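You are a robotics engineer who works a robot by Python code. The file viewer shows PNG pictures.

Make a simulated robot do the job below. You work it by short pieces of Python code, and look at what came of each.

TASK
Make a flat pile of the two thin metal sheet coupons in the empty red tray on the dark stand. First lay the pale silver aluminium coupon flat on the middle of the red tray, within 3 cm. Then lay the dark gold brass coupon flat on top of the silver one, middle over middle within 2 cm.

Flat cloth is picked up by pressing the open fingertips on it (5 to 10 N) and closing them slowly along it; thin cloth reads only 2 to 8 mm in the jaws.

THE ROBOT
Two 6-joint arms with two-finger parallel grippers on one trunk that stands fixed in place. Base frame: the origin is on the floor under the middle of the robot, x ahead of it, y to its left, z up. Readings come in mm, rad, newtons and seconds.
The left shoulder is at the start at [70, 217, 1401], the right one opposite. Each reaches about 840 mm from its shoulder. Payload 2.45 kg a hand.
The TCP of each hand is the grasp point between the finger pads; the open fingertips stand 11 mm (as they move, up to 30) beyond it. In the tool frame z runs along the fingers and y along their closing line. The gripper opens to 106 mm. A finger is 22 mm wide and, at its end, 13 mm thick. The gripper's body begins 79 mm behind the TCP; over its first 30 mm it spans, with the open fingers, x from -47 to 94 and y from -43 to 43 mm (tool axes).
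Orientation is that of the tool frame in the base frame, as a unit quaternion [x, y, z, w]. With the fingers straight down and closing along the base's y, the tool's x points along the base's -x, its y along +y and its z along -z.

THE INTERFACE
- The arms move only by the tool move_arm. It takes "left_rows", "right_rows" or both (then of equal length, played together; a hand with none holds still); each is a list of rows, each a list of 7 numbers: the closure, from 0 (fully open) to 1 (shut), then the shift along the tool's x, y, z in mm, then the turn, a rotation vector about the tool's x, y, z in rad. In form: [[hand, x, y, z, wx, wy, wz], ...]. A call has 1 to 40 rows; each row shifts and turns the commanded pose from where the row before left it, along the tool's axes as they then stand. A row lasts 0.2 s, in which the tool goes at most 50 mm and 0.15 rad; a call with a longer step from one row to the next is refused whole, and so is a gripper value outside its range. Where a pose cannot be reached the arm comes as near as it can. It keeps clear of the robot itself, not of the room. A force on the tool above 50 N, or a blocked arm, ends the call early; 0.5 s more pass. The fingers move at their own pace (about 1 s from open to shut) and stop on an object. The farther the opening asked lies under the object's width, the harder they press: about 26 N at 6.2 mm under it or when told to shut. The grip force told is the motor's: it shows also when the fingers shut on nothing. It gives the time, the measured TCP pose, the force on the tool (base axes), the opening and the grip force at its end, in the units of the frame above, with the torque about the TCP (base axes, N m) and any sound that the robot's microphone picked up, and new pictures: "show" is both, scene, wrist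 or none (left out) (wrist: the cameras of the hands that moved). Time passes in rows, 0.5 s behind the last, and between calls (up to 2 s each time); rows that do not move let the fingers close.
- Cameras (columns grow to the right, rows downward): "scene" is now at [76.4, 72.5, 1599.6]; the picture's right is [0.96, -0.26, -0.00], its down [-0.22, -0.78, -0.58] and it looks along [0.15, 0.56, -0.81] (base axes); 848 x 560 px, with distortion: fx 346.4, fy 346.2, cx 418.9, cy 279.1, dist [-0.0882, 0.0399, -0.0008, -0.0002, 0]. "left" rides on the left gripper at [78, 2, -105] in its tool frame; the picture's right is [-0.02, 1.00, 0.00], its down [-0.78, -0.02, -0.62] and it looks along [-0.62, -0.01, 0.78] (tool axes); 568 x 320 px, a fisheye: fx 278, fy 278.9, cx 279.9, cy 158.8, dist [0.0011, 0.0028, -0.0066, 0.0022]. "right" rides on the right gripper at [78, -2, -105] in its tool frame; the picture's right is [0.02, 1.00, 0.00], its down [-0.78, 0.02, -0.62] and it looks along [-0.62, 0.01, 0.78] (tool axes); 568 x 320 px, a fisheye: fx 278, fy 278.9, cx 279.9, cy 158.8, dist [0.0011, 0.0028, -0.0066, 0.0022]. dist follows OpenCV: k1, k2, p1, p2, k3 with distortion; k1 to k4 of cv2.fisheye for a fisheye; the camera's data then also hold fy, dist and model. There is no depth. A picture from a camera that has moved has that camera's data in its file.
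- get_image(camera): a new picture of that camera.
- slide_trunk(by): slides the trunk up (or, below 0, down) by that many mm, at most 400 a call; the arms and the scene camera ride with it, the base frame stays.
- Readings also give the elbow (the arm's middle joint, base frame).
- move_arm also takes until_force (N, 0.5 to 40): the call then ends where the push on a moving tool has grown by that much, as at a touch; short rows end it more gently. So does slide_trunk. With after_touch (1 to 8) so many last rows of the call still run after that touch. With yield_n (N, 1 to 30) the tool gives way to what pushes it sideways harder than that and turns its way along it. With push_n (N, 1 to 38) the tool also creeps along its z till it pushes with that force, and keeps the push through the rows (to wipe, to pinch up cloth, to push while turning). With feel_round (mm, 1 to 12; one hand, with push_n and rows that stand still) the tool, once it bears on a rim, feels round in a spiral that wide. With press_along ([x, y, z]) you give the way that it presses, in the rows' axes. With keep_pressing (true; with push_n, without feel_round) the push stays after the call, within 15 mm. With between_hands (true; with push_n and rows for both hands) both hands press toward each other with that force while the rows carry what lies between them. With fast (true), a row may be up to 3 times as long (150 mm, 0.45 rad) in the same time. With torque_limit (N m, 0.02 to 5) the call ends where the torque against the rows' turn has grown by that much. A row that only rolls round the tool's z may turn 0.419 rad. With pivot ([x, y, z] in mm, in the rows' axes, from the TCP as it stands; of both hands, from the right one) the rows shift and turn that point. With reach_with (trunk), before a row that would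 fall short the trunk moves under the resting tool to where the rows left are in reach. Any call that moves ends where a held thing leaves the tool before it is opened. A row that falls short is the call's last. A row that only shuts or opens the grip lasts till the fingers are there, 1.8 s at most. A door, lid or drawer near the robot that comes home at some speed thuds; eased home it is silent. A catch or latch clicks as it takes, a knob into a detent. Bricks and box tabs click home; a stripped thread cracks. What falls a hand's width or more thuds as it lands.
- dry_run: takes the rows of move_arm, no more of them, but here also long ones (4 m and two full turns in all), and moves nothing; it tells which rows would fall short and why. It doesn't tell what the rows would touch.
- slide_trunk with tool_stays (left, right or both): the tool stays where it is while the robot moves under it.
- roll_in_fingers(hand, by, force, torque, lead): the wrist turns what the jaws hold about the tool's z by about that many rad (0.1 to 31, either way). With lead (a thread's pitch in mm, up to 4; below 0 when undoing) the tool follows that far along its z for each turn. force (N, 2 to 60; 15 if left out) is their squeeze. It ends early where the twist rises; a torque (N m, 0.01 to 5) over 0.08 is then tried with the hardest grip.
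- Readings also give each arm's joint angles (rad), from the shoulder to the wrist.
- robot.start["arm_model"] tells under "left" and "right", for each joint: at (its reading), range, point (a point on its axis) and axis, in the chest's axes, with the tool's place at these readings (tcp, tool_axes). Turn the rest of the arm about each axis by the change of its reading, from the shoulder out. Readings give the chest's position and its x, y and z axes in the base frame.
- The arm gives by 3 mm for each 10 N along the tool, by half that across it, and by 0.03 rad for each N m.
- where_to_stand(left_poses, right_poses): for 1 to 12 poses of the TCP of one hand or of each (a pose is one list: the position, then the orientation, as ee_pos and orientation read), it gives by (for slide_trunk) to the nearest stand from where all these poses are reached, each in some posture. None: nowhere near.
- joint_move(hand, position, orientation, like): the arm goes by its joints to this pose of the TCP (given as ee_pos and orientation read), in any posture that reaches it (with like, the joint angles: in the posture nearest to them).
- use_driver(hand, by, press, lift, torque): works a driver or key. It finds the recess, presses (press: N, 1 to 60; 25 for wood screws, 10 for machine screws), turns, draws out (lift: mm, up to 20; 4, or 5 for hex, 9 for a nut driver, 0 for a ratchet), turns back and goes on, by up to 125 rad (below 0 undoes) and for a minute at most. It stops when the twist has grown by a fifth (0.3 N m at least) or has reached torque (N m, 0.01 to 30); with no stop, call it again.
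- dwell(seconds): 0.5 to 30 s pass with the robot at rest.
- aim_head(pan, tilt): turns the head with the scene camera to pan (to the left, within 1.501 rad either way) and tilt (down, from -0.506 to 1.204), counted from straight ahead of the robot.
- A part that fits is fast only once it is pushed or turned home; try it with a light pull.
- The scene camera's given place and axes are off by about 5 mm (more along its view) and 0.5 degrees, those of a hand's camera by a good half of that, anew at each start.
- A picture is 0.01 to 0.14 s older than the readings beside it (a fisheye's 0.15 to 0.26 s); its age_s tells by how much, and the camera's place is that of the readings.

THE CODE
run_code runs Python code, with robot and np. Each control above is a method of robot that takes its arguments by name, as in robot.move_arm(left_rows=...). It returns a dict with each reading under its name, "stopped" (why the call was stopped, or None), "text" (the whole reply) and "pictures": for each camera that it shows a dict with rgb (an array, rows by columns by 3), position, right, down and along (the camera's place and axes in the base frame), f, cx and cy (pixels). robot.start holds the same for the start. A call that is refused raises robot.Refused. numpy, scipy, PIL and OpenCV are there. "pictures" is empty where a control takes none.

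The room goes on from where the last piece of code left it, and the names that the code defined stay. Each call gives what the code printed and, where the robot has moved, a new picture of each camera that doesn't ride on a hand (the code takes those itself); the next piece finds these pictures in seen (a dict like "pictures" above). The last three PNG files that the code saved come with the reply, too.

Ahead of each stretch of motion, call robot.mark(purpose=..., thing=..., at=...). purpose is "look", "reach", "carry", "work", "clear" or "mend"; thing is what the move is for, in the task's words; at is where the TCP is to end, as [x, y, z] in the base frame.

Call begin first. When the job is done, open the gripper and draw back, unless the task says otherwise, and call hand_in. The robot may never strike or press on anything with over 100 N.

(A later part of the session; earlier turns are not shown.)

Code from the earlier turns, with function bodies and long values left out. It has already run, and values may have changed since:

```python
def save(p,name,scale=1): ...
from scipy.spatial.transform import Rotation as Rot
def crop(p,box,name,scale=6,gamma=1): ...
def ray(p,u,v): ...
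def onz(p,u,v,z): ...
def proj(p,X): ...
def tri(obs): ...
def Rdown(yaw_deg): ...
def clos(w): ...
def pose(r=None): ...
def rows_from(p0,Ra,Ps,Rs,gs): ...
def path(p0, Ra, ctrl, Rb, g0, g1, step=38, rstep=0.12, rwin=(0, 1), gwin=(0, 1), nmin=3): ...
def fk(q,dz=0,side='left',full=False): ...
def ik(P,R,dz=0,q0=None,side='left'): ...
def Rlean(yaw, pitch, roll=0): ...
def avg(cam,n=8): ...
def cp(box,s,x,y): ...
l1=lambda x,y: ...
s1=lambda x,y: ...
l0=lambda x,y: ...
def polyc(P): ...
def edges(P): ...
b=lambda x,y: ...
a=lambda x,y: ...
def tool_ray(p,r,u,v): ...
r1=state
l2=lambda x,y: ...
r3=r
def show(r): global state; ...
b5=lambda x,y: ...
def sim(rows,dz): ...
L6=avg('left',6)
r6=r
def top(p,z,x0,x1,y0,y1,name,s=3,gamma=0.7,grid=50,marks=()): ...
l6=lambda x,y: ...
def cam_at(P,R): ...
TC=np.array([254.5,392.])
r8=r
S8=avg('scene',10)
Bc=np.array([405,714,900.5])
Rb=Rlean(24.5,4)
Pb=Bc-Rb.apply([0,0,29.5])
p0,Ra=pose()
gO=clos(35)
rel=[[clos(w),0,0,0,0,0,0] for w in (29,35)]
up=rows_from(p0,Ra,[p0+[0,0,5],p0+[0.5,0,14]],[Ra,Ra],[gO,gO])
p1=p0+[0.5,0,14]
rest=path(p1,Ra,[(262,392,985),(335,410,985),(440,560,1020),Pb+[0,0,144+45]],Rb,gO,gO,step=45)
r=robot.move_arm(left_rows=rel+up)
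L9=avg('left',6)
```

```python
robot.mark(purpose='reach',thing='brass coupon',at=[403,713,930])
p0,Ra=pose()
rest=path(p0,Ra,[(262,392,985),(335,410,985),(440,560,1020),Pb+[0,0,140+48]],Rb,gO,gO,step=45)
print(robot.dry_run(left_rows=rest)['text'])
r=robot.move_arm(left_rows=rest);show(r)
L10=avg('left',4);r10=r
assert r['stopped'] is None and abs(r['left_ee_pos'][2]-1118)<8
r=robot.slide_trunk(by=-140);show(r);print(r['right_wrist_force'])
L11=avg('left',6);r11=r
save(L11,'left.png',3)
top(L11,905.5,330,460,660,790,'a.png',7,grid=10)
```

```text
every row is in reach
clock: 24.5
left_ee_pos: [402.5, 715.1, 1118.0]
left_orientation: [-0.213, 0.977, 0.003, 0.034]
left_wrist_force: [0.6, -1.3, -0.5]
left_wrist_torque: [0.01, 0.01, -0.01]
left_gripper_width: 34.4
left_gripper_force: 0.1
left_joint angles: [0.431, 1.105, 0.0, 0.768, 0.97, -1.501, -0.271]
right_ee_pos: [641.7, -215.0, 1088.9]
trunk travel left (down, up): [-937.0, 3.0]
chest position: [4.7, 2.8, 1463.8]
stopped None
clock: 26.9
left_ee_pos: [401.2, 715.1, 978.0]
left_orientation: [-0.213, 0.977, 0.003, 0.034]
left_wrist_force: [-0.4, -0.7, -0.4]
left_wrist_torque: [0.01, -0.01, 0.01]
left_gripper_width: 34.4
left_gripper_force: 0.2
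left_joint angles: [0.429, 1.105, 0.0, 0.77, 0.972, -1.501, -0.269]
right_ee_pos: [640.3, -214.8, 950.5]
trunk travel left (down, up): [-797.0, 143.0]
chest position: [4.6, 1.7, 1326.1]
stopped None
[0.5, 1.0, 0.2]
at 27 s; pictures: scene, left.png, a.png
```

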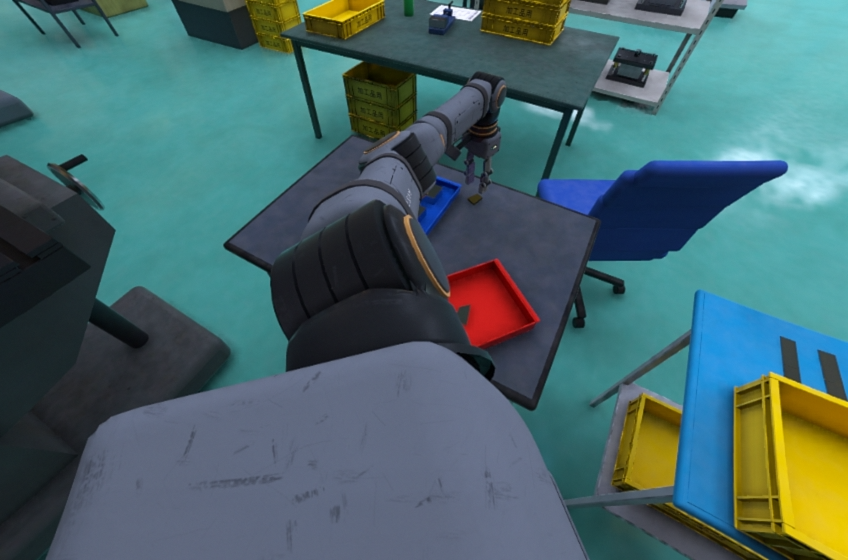

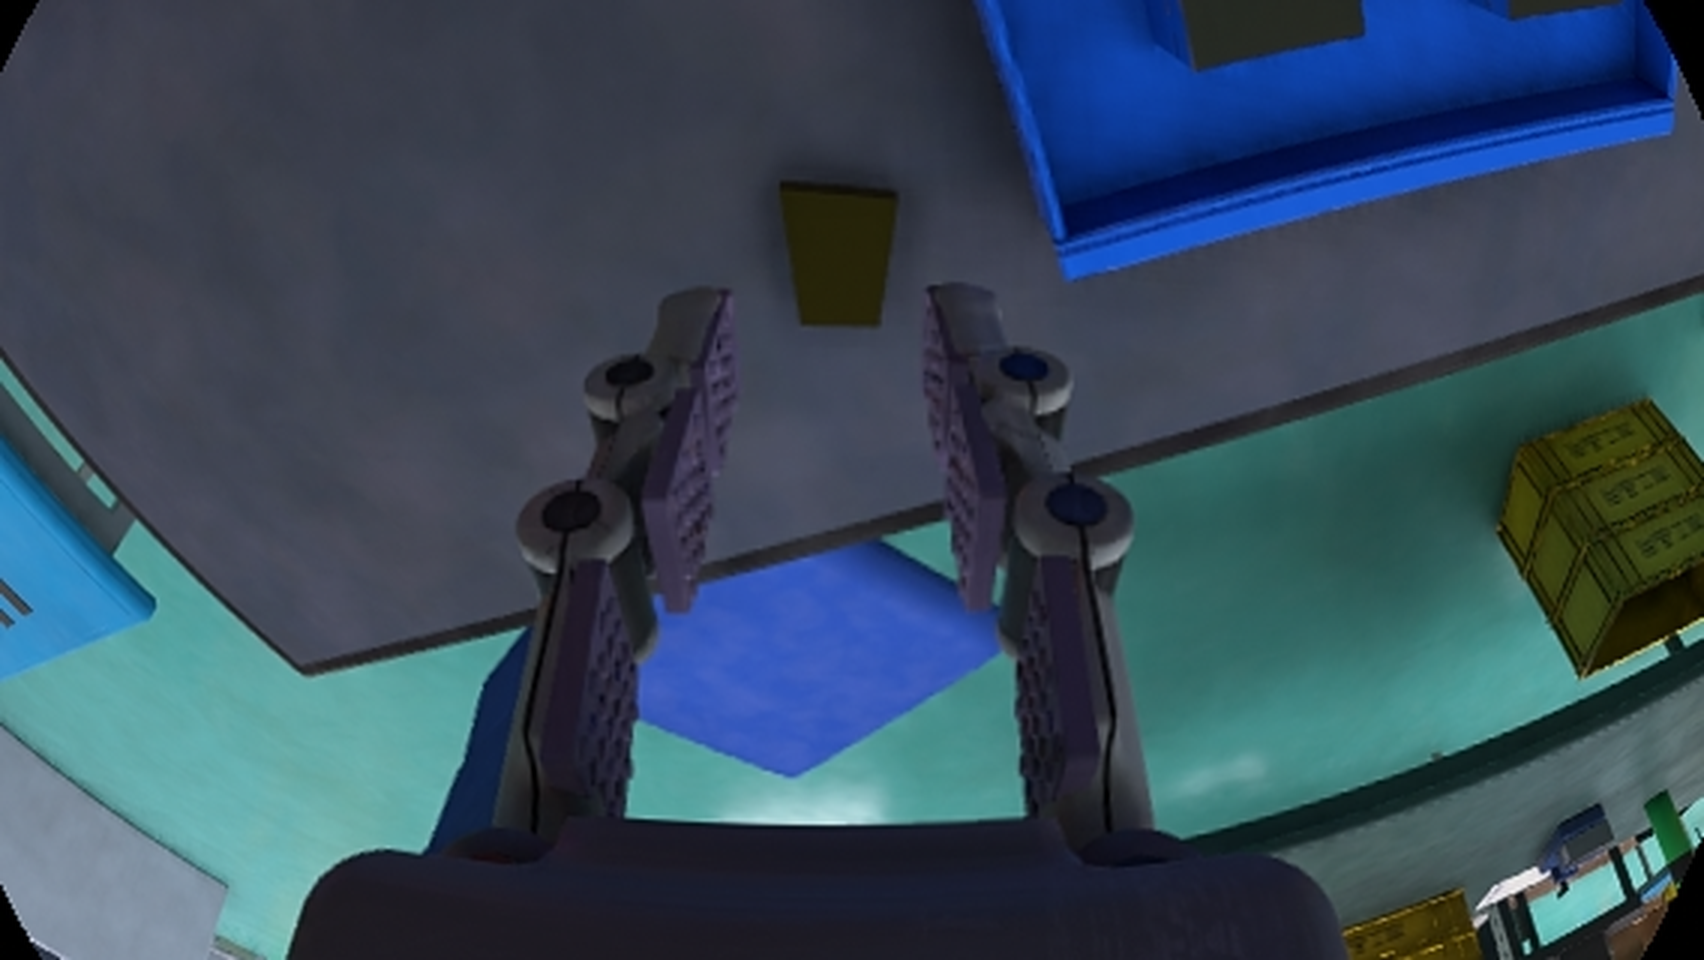

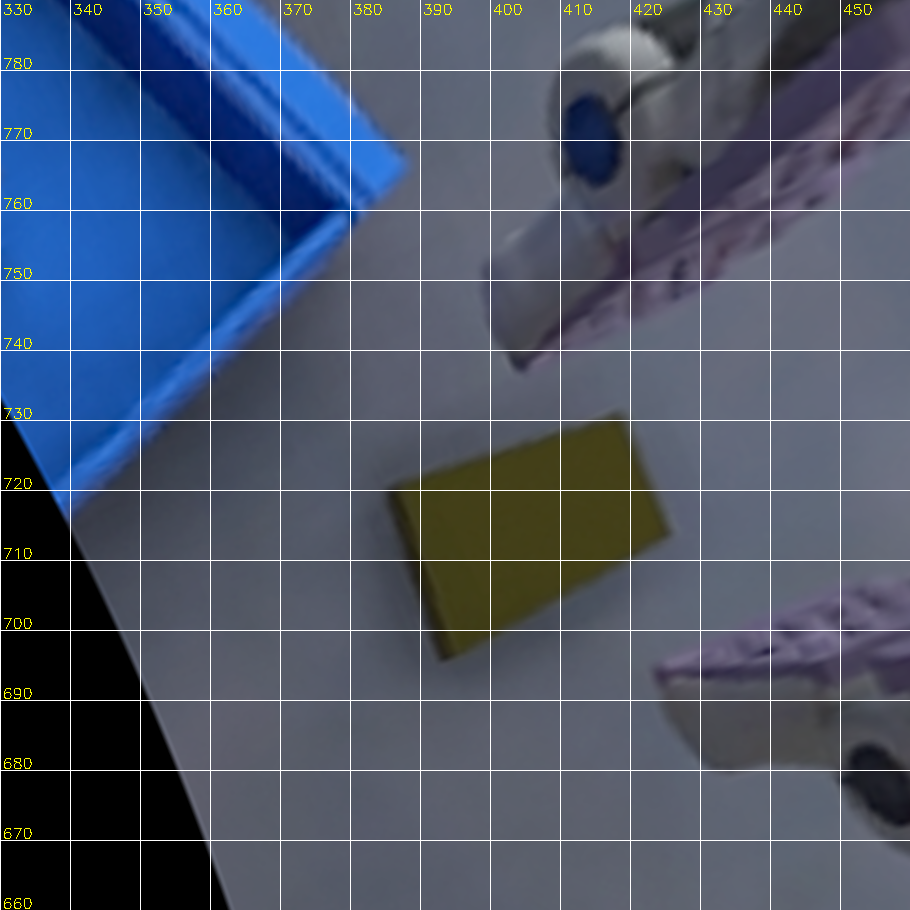

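```python
p0,Ra=pose()
print(Ra.apply([0,0,1]),Rb.apply([0,0,1]))
Pg=np.array([404.7,716.7,901])-Ra.apply([0,0,29.5]);print(Pg)
rows=path(p0,Ra,[Pg+[0,0,25],Pg+[0,0,4]],Ra,gO,gO,step=6.5)
dn=Ra.inv().apply([0,0,-1.])
rows+=[[gO,*map(float,dn*1.2),0,0,0]]*9+[[gO,*map(float,-dn*1.2),0,0,0]]
print(len(rows),robot.dry_run(left_rows=rows)['text'])
r=robot.move_arm(left_rows=rows,until_force=3,after_touch=1);show(r)
L12=avg('left',6);r12=r
crop(L12,(180,60,420,220),'left.png',6,0.6)
```

```text
[ 0.065  0.02  -0.998] [ 0.063  0.029 -0.998]
[402.78  716.1   930.431]
19 every row is in reach
clock: 31.0
left_ee_pos: [403.5, 717.3, 931.1]
left_orientation: [-0.213, 0.977, 0.003, 0.033]
left_wrist_force: [-0.4, -0.1, 0.6]
left_wrist_torque: [0.02, 0.0, 0.02]
left_gripper_width: 34.4
left_gripper_force: 0.0
left_joint angles: [0.539, 1.005, 0.0, 0.579, 0.846, -1.405, -0.367]
right_ee_pos: [640.4, -214.0, 950.7]
a touch in row 15; it went on from row 19
trunk travel left (down, up): [-797.0, 143.0]
chest position: [4.9, 1.7, 1326.0]
stopped None
at 31 s; pictures: scene, left.png
```

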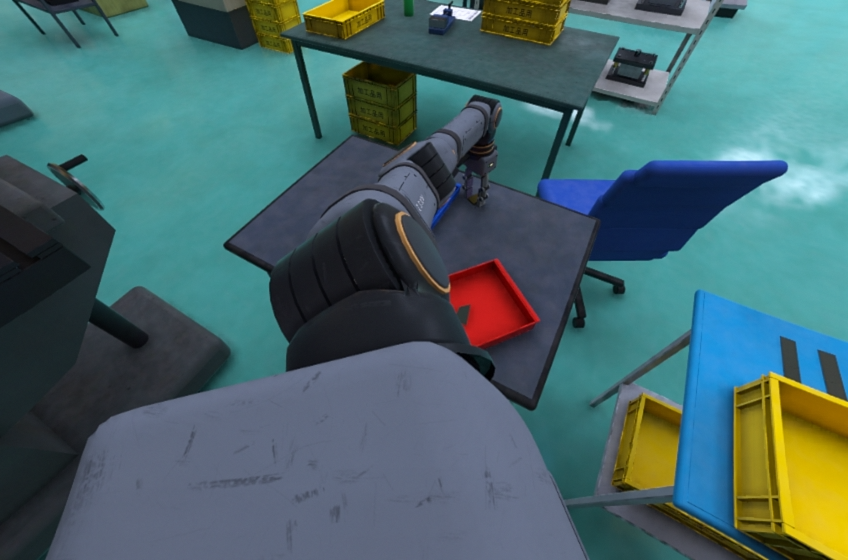

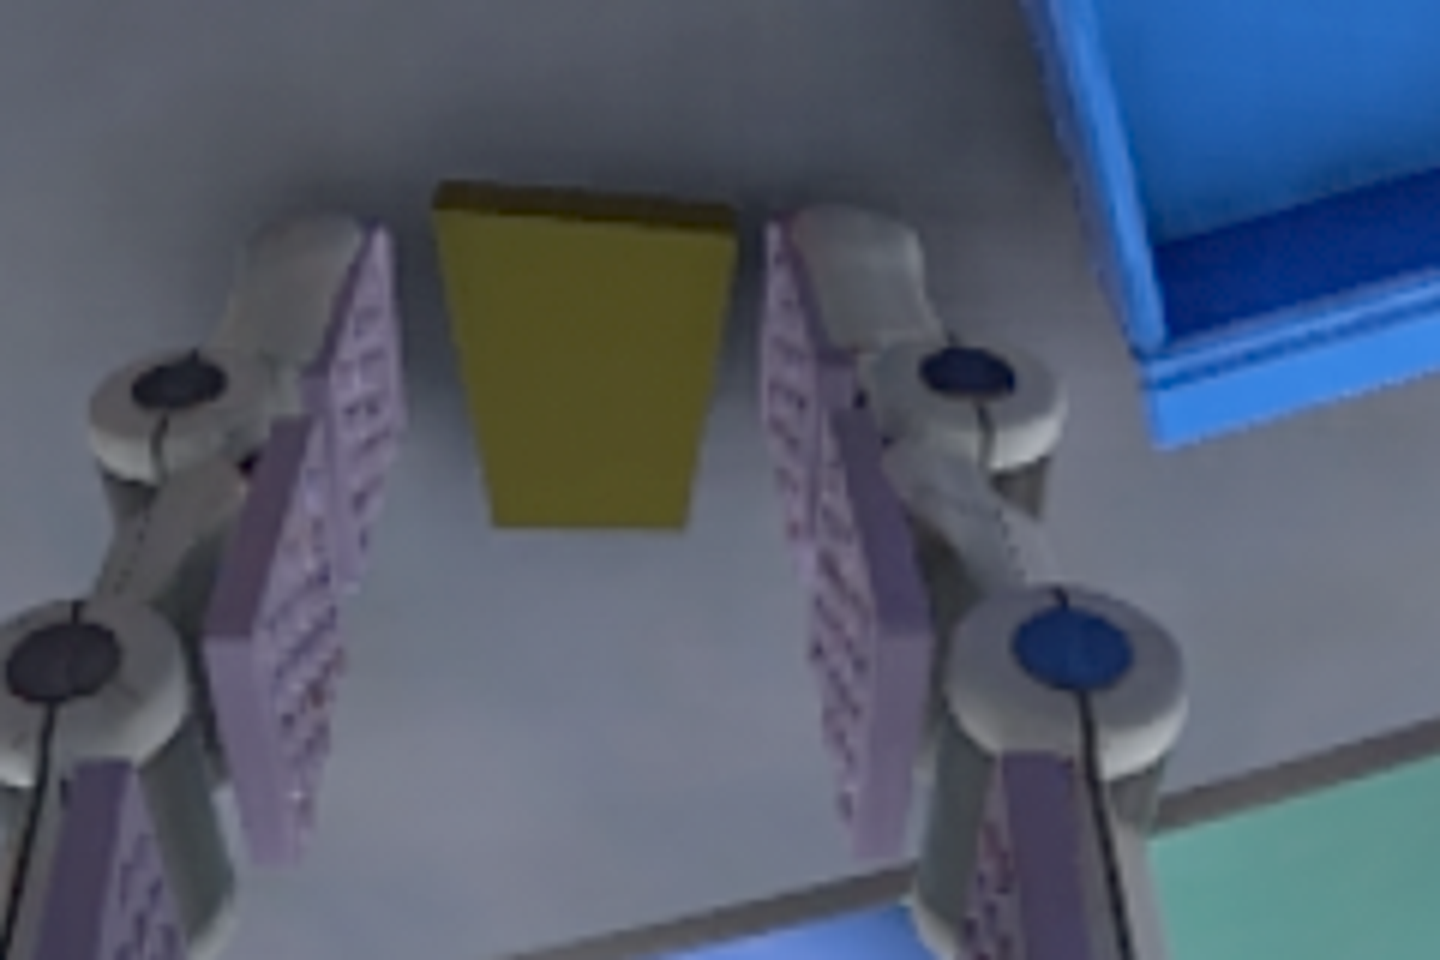

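```python
rows=[[clos(w),0,0,0,0,0,0] for w in (29,24,19,15,15)]
r=robot.move_arm(left_rows=rows);show(r)
L13=avg('left',4);r13=r
crop(L13,(180,60,420,220),'left.png',6,0.6)
```

```text
clock: 33.1
left_ee_pos: [403.5, 717.2, 931.5]
left_orientation: [-0.213, 0.976, 0.001, 0.035]
left_wrist_force: [0.7, 0.2, 0.3]
left_mean force: [-0.2, -0.07, 0.12]
left_wrist_torque: [0.04, -0.02, -0.04]
left_gripper_width: 26.4
left_gripper_force: 24.8
left_joint angles: [0.534, 1.009, 0.0, 0.583, 0.859, -1.405, -0.367]
right_ee_pos: [640.4, -214.2, 950.7]
right_mean force: [0.21, 0.2, 0.05]
trunk travel left (down, up): [-797.0, 143.0]
chest position: [5.0, 1.9, 1326.1]
stopped None
at 33 s; pictures: scene, left.png
```

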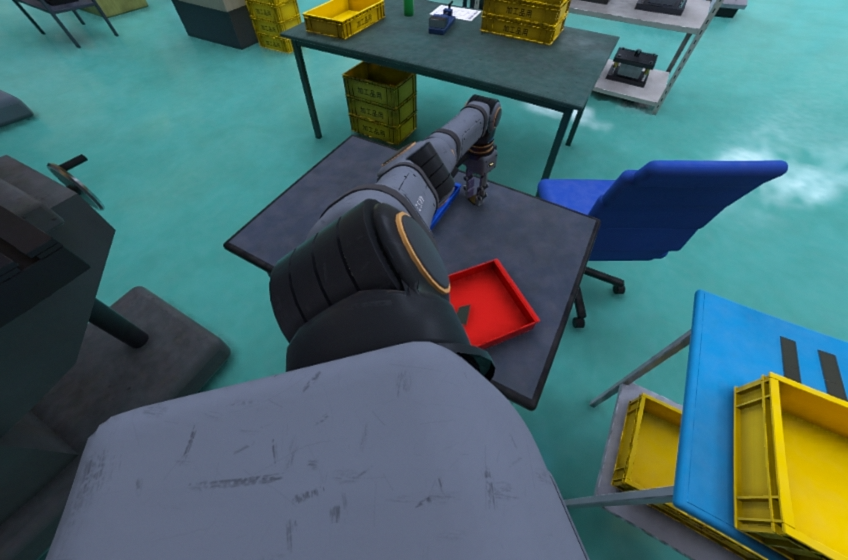

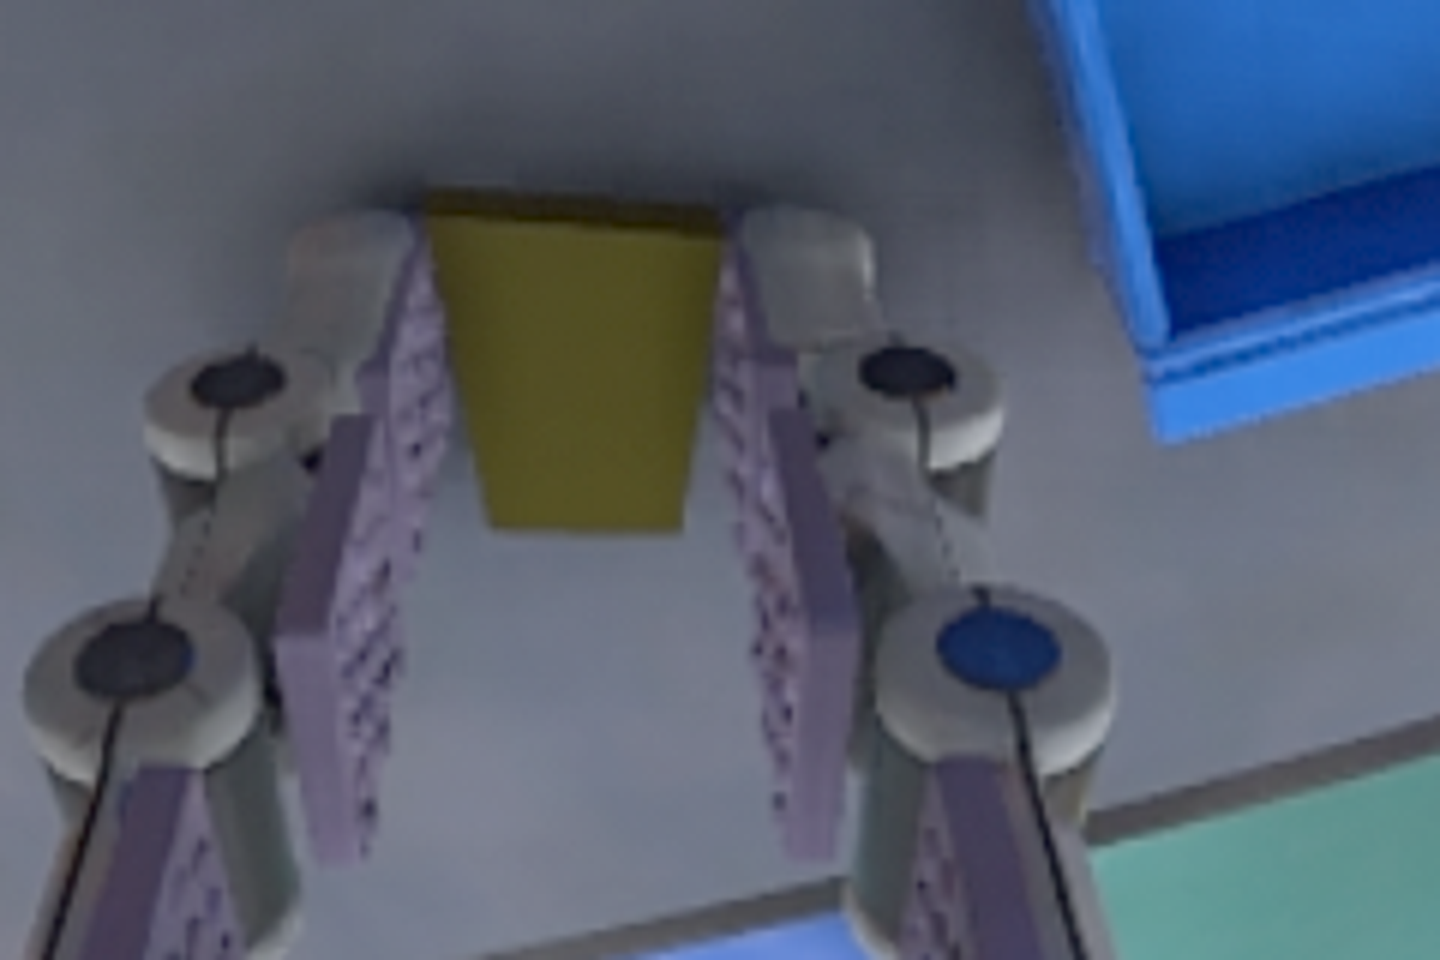

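```python
robot.mark(purpose='carry',thing='brass coupon',at=[252,388,939])
r=robot.slide_trunk(by=20);show(r)
L14=avg('left',4);r14=r
crop(L14,(180,60,420,220),'left.png',6,0.6)
```

```text
clock: 34.2
left_ee_pos: [403.0, 714.9, 950.3]
left_orientation: [-0.213, 0.977, 0.001, 0.033]
left_wrist_force: [0.0, 0.2, -0.6]
left_wrist_torque: [0.03, 0.01, 0.0]
left_gripper_width: 26.4
left_gripper_force: 24.9
left_joint angles: [0.527, 1.011, 0.0, 0.588, 0.864, -1.405, -0.363]
right_ee_pos: [641.8, -214.4, 969.5]
trunk travel left (down, up): [-817.0, 123.0]
chest position: [4.8, 3.4, 1343.8]
stopped None
at 34 s; pictures: scene, left.png
```

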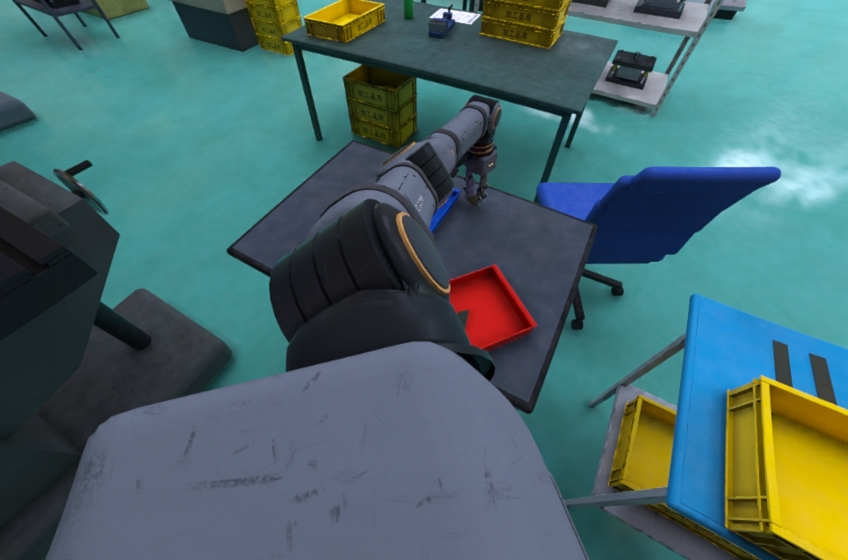

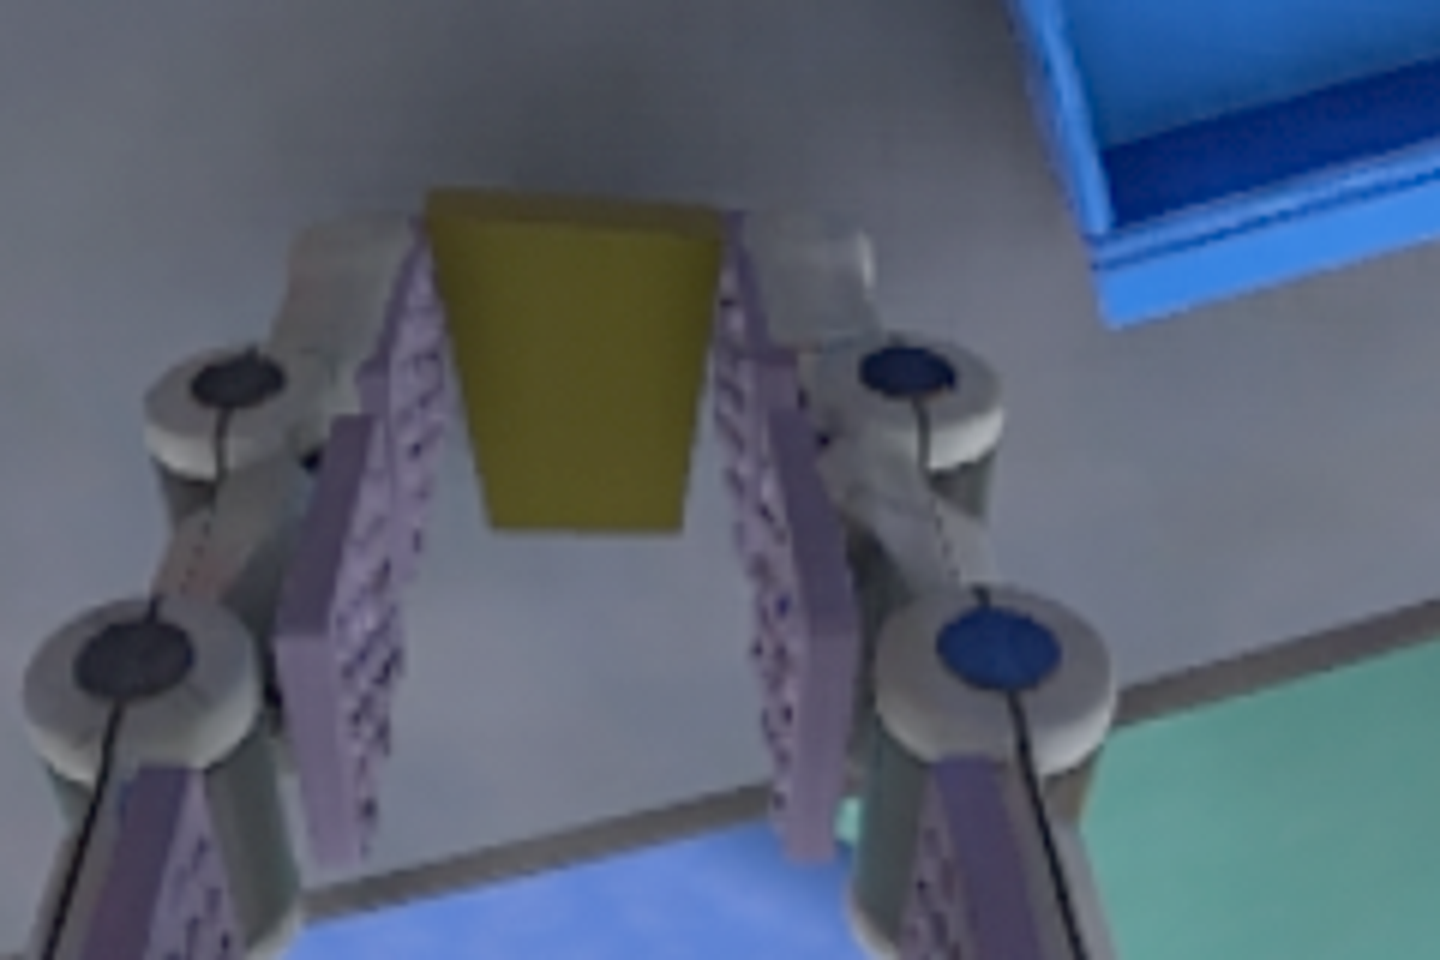

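```python
Bq=np.array([onz(L13,*l2(x,y),905.5) for x,y in [(425,215),(490,531),(683,533),(724,239)]]);edges(Bq)
Aq=np.array([[235.5,383,908.5],[254.8,365.2,908.5],[279.3,407.7,908.5],[255,408.8,908.5]]);edges(Aq)
P13,R13=pose(r13)
Dz=Rot.from_euler('z',32,degrees=True)
off=Dz.apply(np.r_[polyc(Bq),905.5]-P13)
Rp=Dz*R13
Pp=np.r_[polyc(Aq)-off[:2],P13[2]+3+5];print(Pp)
r=robot.slide_trunk(by=120);show(r)
p0,Ra=pose();g=clos(15)
rows=path(p0,Ra,[(425,560,1015),(330,410,990),Pp+[6,2,40],Pp+[0,0,14]],Rp,g,g,step=38)
d=robot.dry_run(left_rows=rows)['text'];print(len(rows),d);sim(rows,60)
if d.startswith('every row is in reach') and r['left_gripper_width']>24:
    r=robot.move_arm(left_rows=rows);show(r)
    L15=avg('left',6);r15=r
    save(L15,'left.png',2)
    top(L15,908.5,200,310,340,450,'a.png',8,grid=10,marks=list(Aq))
    crop(L15,(180,60,420,220),'b.png',6,0.6)
```

```text
[398.3 695.7 905.5] 36.2 30.0
    [429.6 713.8 905.5] 19.3 113.0
    [422.  731.6 905.5] 33.8 -161.1
    [390.1 720.6 905.5] 26.2 -71.8
   centre [409.233 714.984]
    [235.5 383.  908.5] 26.3 -42.7
    [254.8 365.2 908.5] 49.1 60.0
    [279.3 407.7 908.5] 24.3 177.4
    [255.  408.8 908.5] 32.3 -127.1
   centre [256.556 390.247]
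[250.52  389.088 939.5  ]
clock: 36.4
left_ee_pos: [403.8, 715.5, 1069.1]
left_orientation: [-0.213, 0.977, 0.001, 0.033]
left_wrist_force: [0.2, -0.5, -0.8]
left_wrist_torque: [0.03, 0.01, -0.01]
left_gripper_width: 26.4
left_gripper_force: 24.8
left_joint angles: [0.529, 1.011, 0.0, 0.588, 0.862, -1.405, -0.365]
right_ee_pos: [640.0, -215.4, 1088.1]
trunk travel left (down, up): [-937.0, 3.0]
chest position: [5.0, 2.5, 1464.0]
stopped None
14 every row is in reach
[ 405.  709. 1067.] 0.0 [ 0.54  0.99  0.    0.59  0.84 -1.41 -0.34] [ 179.  467. 1337.]
[ 406.  692. 1061.] 0.0 [ 0.4   1.01  0.    0.74  0.93 -1.41 -0.22] [ 159.  469. 1327.]
[ 406.  665. 1053.] 0.0 [ 0.23  1.04  0.    0.93  1.02 -1.39 -0.05] [ 134.  473. 1321.]
[ 403.  630. 1042.] 0.0 [ 0.06  1.07  0.    1.13  1.1  -1.35  0.16] [ 108.  479. 1321.]
[ 397.  595. 1032.] 0.0 [-0.09  1.11  0.    1.29  1.14 -1.29  0.36] [  88.  484. 1328.]
[ 387.  560. 1023.] 0.0 [-0.23  1.16  0.    1.44  1.16 -1.23  0.55] [  72.  489. 1338.]
[ 373.  527. 1014.] 0.0 [-0.35  1.2   0.    1.58  1.16 -1.16  0.73] [  61.  495. 1350.]
[ 357.  494. 1005.] 0.0 [-0.47  1.25  0.    1.71  1.14 -1.1   0.92] [  54.  500. 1365.]
[337. 464. 997.] 0.0 [-0.58  1.3   0.    1.82  1.1  -1.03  1.12] [  51.  504. 1379.]
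[315. 436. 989.] 0.0 [-0.69  1.35  0.    1.92  1.03 -0.97  1.31] [  51.  507. 1391.]
[289. 411. 980.] 0.0 [-0.79  1.36  0.    2.01  0.93 -0.93  1.5 ] [  48.  508. 1397.]
[267. 396. 970.] 0.0 [-0.85  1.32  0.    2.05  0.83 -0.93  1.59] [  35.  505. 1390.]
[254. 390. 960.] 0.0 [-0.85  1.23  0.    2.06  0.76 -0.96  1.59] [  15.  497. 1373.]
[251. 389. 954.] 0.0 [-0.83  1.16  0.    2.05  0.74 -0.99  1.55] [   2.  490. 1359.]
clock: 40.2
left_ee_pos: [249.5, 388.8, 953.8]
left_orientation: [-0.472, 0.881, 0.011, 0.034]
left_wrist_force: [0.4, 0.6, -0.7]
left_wrist_torque: [0.01, 0.0, 0.02]
left_gripper_width: 26.4
left_gripper_force: 24.8
left_joint angles: [-0.845, 1.154, 0.0, 2.053, 0.717, -0.986, 1.559]
right_ee_pos: [639.4, -214.7, 1089.8]
trunk travel left (down, up): [-937.0, 3.0]
chest position: [3.7, 2.0, 1464.9]
stopped None
at 40 s; pictures: scene, left.png, a.png, b.png
```

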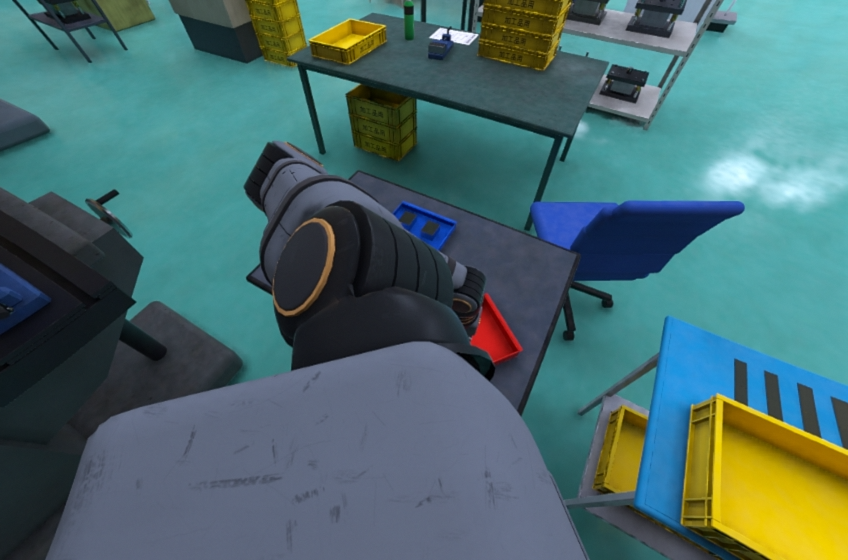

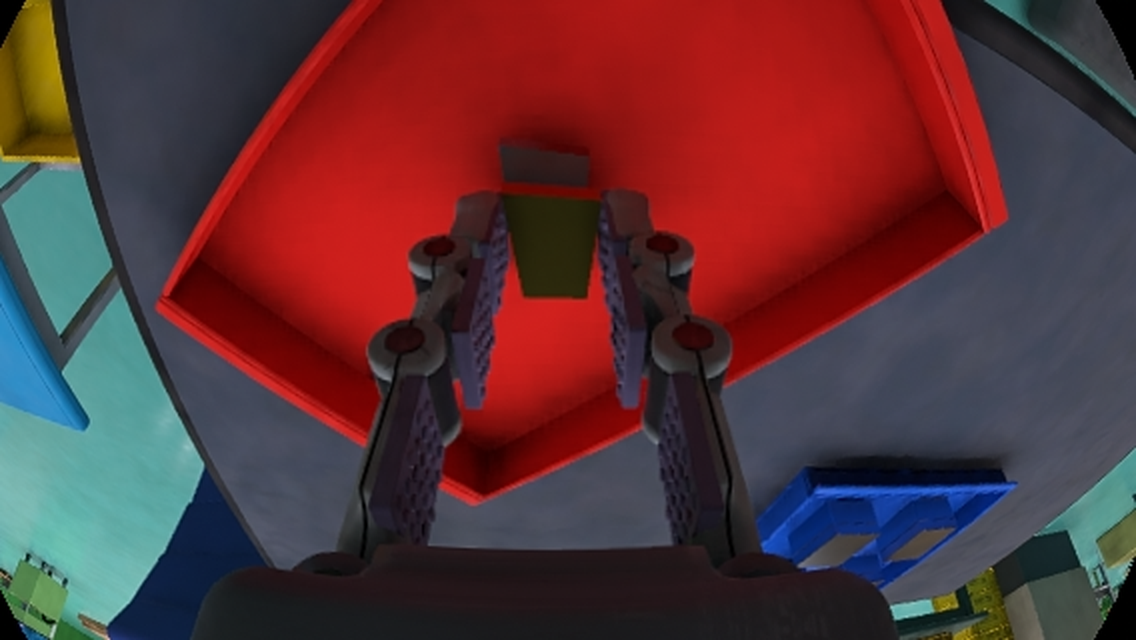

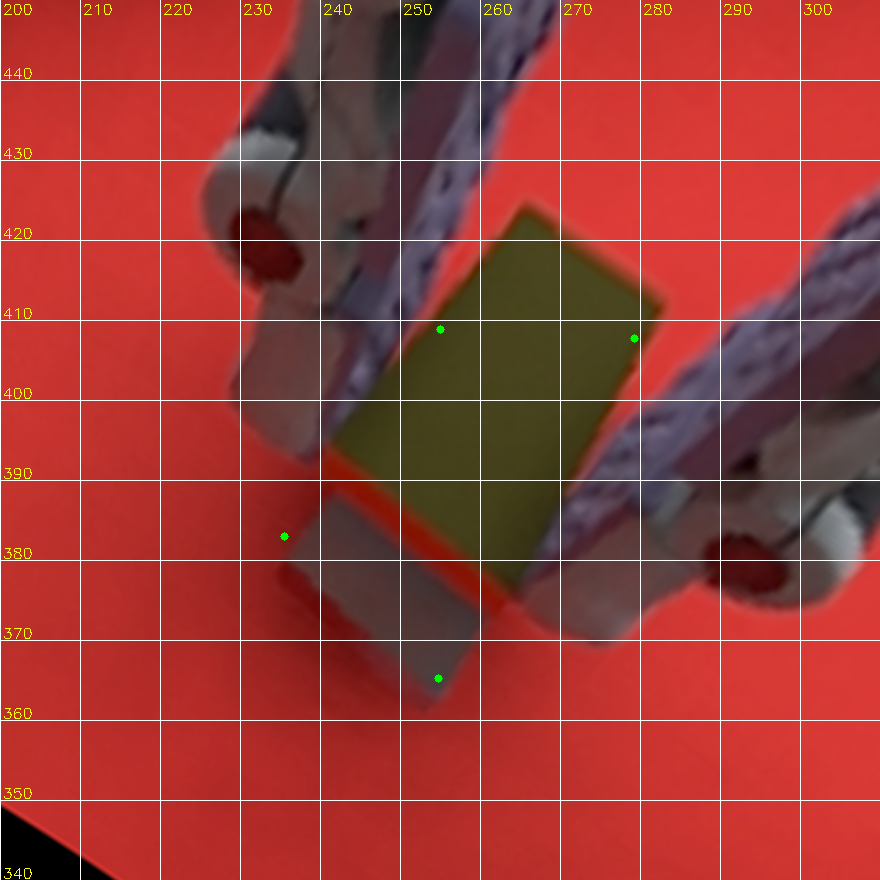

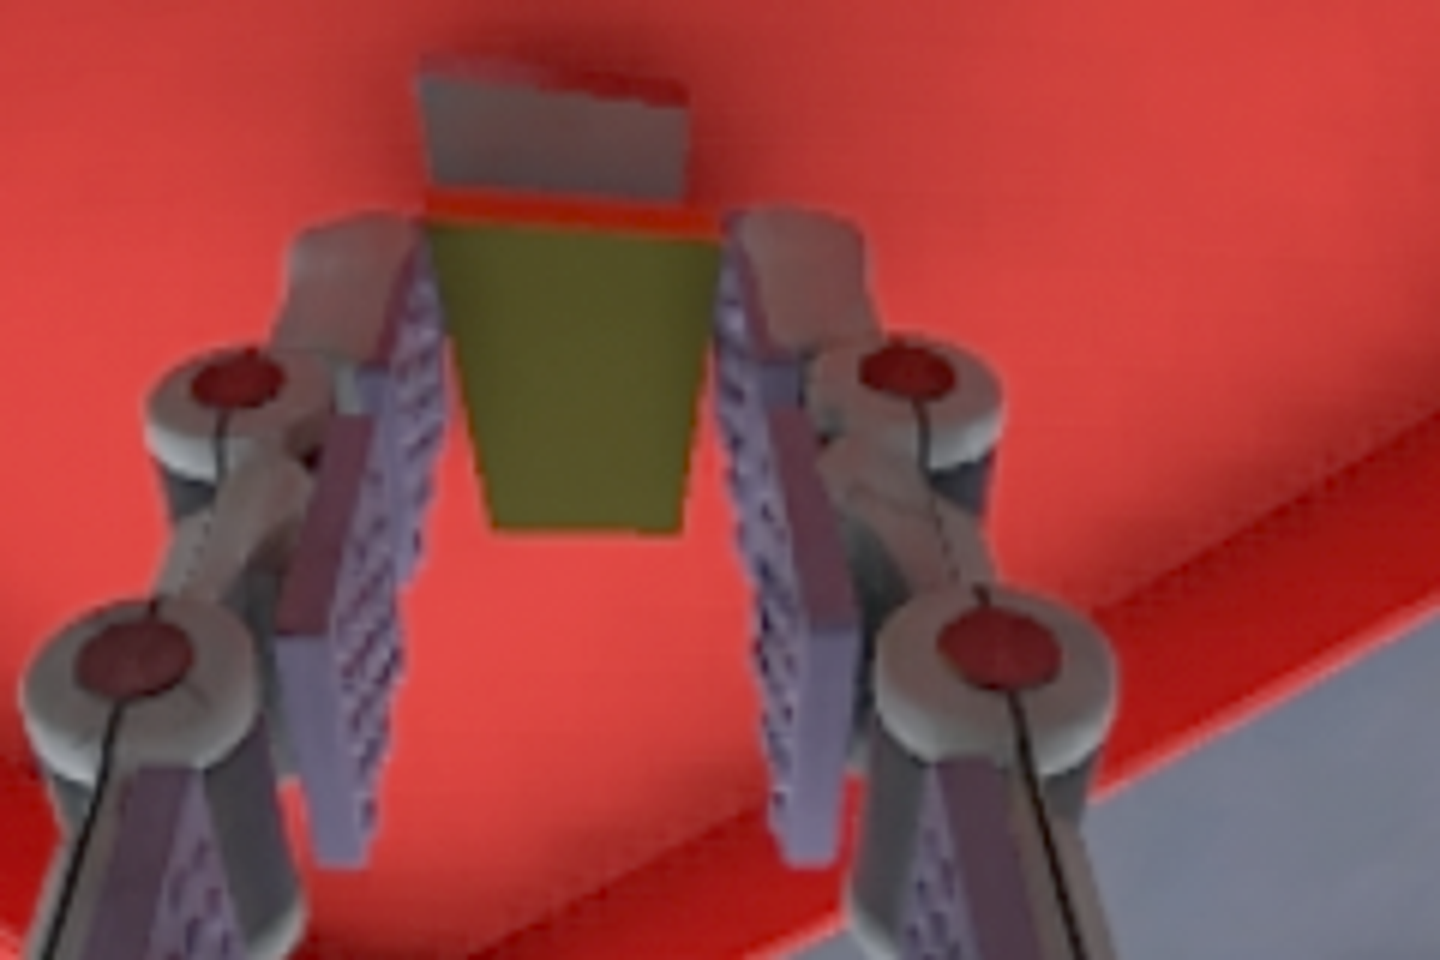

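```python
p0,Ra=pose()
rows=path(p0,Ra,[(250.5,386.5,948),(250.5,386.5,943)],Ra,g,g,step=5)
dn=Ra.inv().apply([0,0,-1.])
rows+=[[g,*map(float,dn*1.1),0,0,0]]*9
robot.mark(purpose='carry',thing='brass coupon',at=[250.5,386.5,939.5])
r=robot.move_arm(left_rows=rows,until_force=2.5);show(r)
L16=avg('left',6);r16=r
crop(L16,(180,60,420,220),'b.png',6,0.6)
```

```text
clock: 42.4
left_ee_pos: [251.5, 388.1, 939.4]
left_orientation: [-0.472, 0.881, 0.012, 0.034]
left_wrist_force: [0.3, 0.8, 1.2]
left_wrist_torque: [0.03, -0.01, -0.02]
left_gripper_width: 26.4
left_gripper_force: 25.1
left_joint angles: [-0.775, 0.998, 0.0, 2.007, 0.667, -1.058, 1.438]
right_ee_pos: [639.8, -214.6, 1089.8]
trunk travel left (down, up): [-937.0, 3.0]
chest position: [4.0, 2.1, 1464.9]
stopped in row 8 (left hand): the force on the tool changed by as much as was asked; the commanded pose now lies on the row's line, as far along as the tool got
stopped stopped in row 8 (left hand): the force on the tool changed by as much as was asked; the commanded pose now lies on the row's line, as far along as the tool got
at 42 s; pictures: scene, b.png
```

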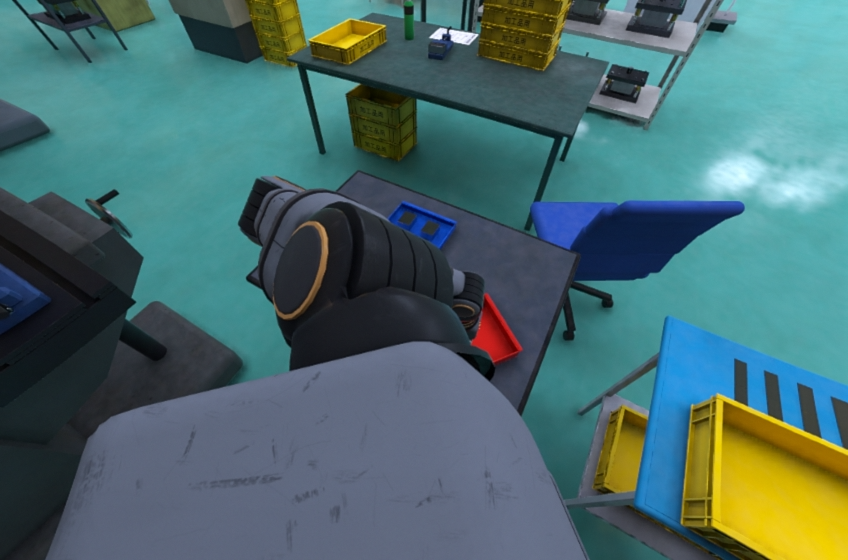

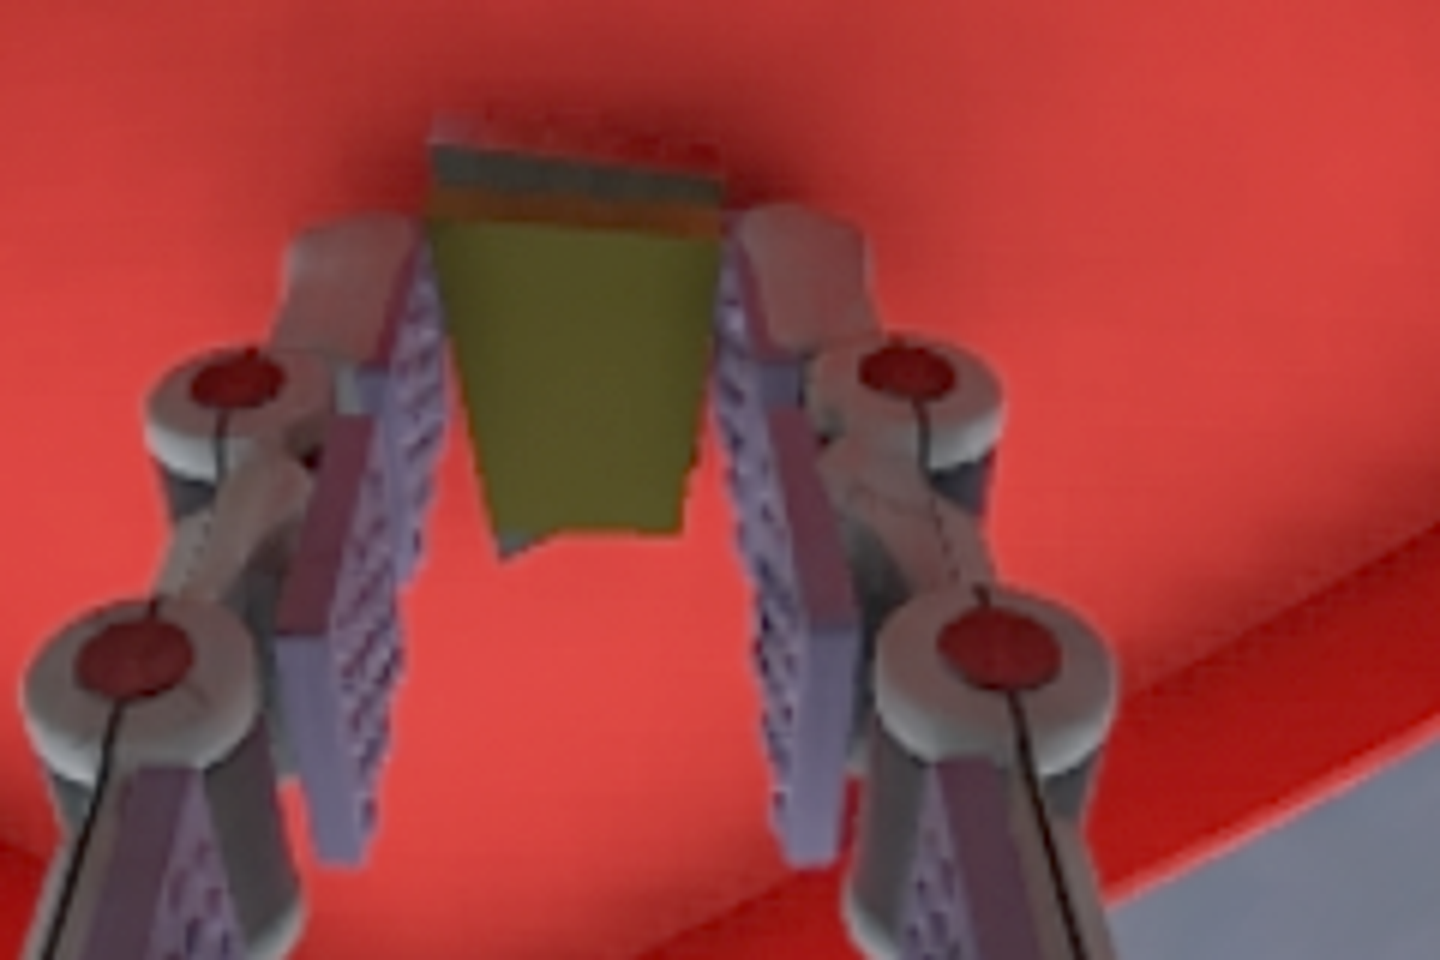

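```python
p0,Ra=pose()
rel=[[clos(w),0,0,0,0,0,0] for w in (30,40)]
up=rows_from(p0,Ra,[p0+[0,0,5],p0+[0.5,0,14]],[Ra,Ra],[clos(45),clos(55)])
end=np.array([405,300,1055.])
rest=path(p0+[0.5,0,14],Ra,[(258,384,985),(330,340,1000),end],Ra,clos(55),0,step=42,gwin=(0,0.6))
rows=rel+up+rest
d=robot.dry_run(left_rows=rows)['text'];print(len(rows),d);sim(up+rest,60)
if d.startswith('every row is in reach'):
    robot.mark(purpose='clear',thing='brass coupon',at=list(map(float,end)))
    r=robot.move_arm(left_rows=rows);show(r)
    L17=avg('left',8);r17=r
    save(L17,'left.png',2)
    top(L17,903,100,450,280,560,'a.png',3)
    top(L17,913.5,210,300,345,435,'b.png',9,grid=10,gamma=0.55)
```

```text
11 every row is in reach
[252. 388. 944.] 0.0 [-0.78  1.05  0.    2.02  0.7  -1.05  1.47] [ -14.  474. 1335.]
[252. 388. 953.] 0.0 [-0.82  1.13  0.    2.05  0.73 -1.01  1.53] [  -1.  487. 1354.]
[257. 385. 964.] 0.0 [-0.83  1.21  0.    2.08  0.75 -1.    1.59] [  13.  495. 1368.]
[281. 370. 984.] 0.0 [-0.7   1.12  0.    2.11  0.76 -1.16  1.54] [   8.  484. 1342.]
[310. 353. 999.] 0.0 [-0.53  0.91  0.    2.11  0.69 -1.39  1.42] [   4.  451. 1288.]
[ 340.  336. 1015.] 0.0 [-0.36  0.72  0.    2.09  0.6  -1.58  1.32] [  18.  413. 1241.]
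[ 370.  319. 1031.] 0.0 [-0.22  0.56  0.    2.06  0.49 -1.74  1.23] [  45.  374. 1208.]
[ 396.  305. 1048.] 0.0 [-0.1   0.43  0.    2.03  0.39 -1.85  1.16] [  74.  342. 1190.]
[ 405.  300. 1055.] 0.0 [-0.05  0.39  0.    2.01  0.36 -1.89  1.14] [  85.  331. 1185.]
clock: 46.5
left_ee_pos: [404.5, 299.4, 1055.1]
left_orientation: [-0.472, 0.881, 0.014, 0.034]
left_wrist_force: [-0.5, 0.9, -0.4]
left_wrist_torque: [-0.01, -0.02, 0.0]
left_gripper_width: 105.3
left_gripper_force: 0.2
left_joint angles: [-0.065, 0.394, 0.0, 2.019, 0.353, -1.881, 1.141]
right_ee_pos: [641.2, -216.5, 1091.0]
trunk travel left (down, up): [-937.0, 3.0]
chest position: [4.7, 1.4, 1463.3]
stopped None
at 46 s; pictures: scene, left.png, a.png, b.png
```

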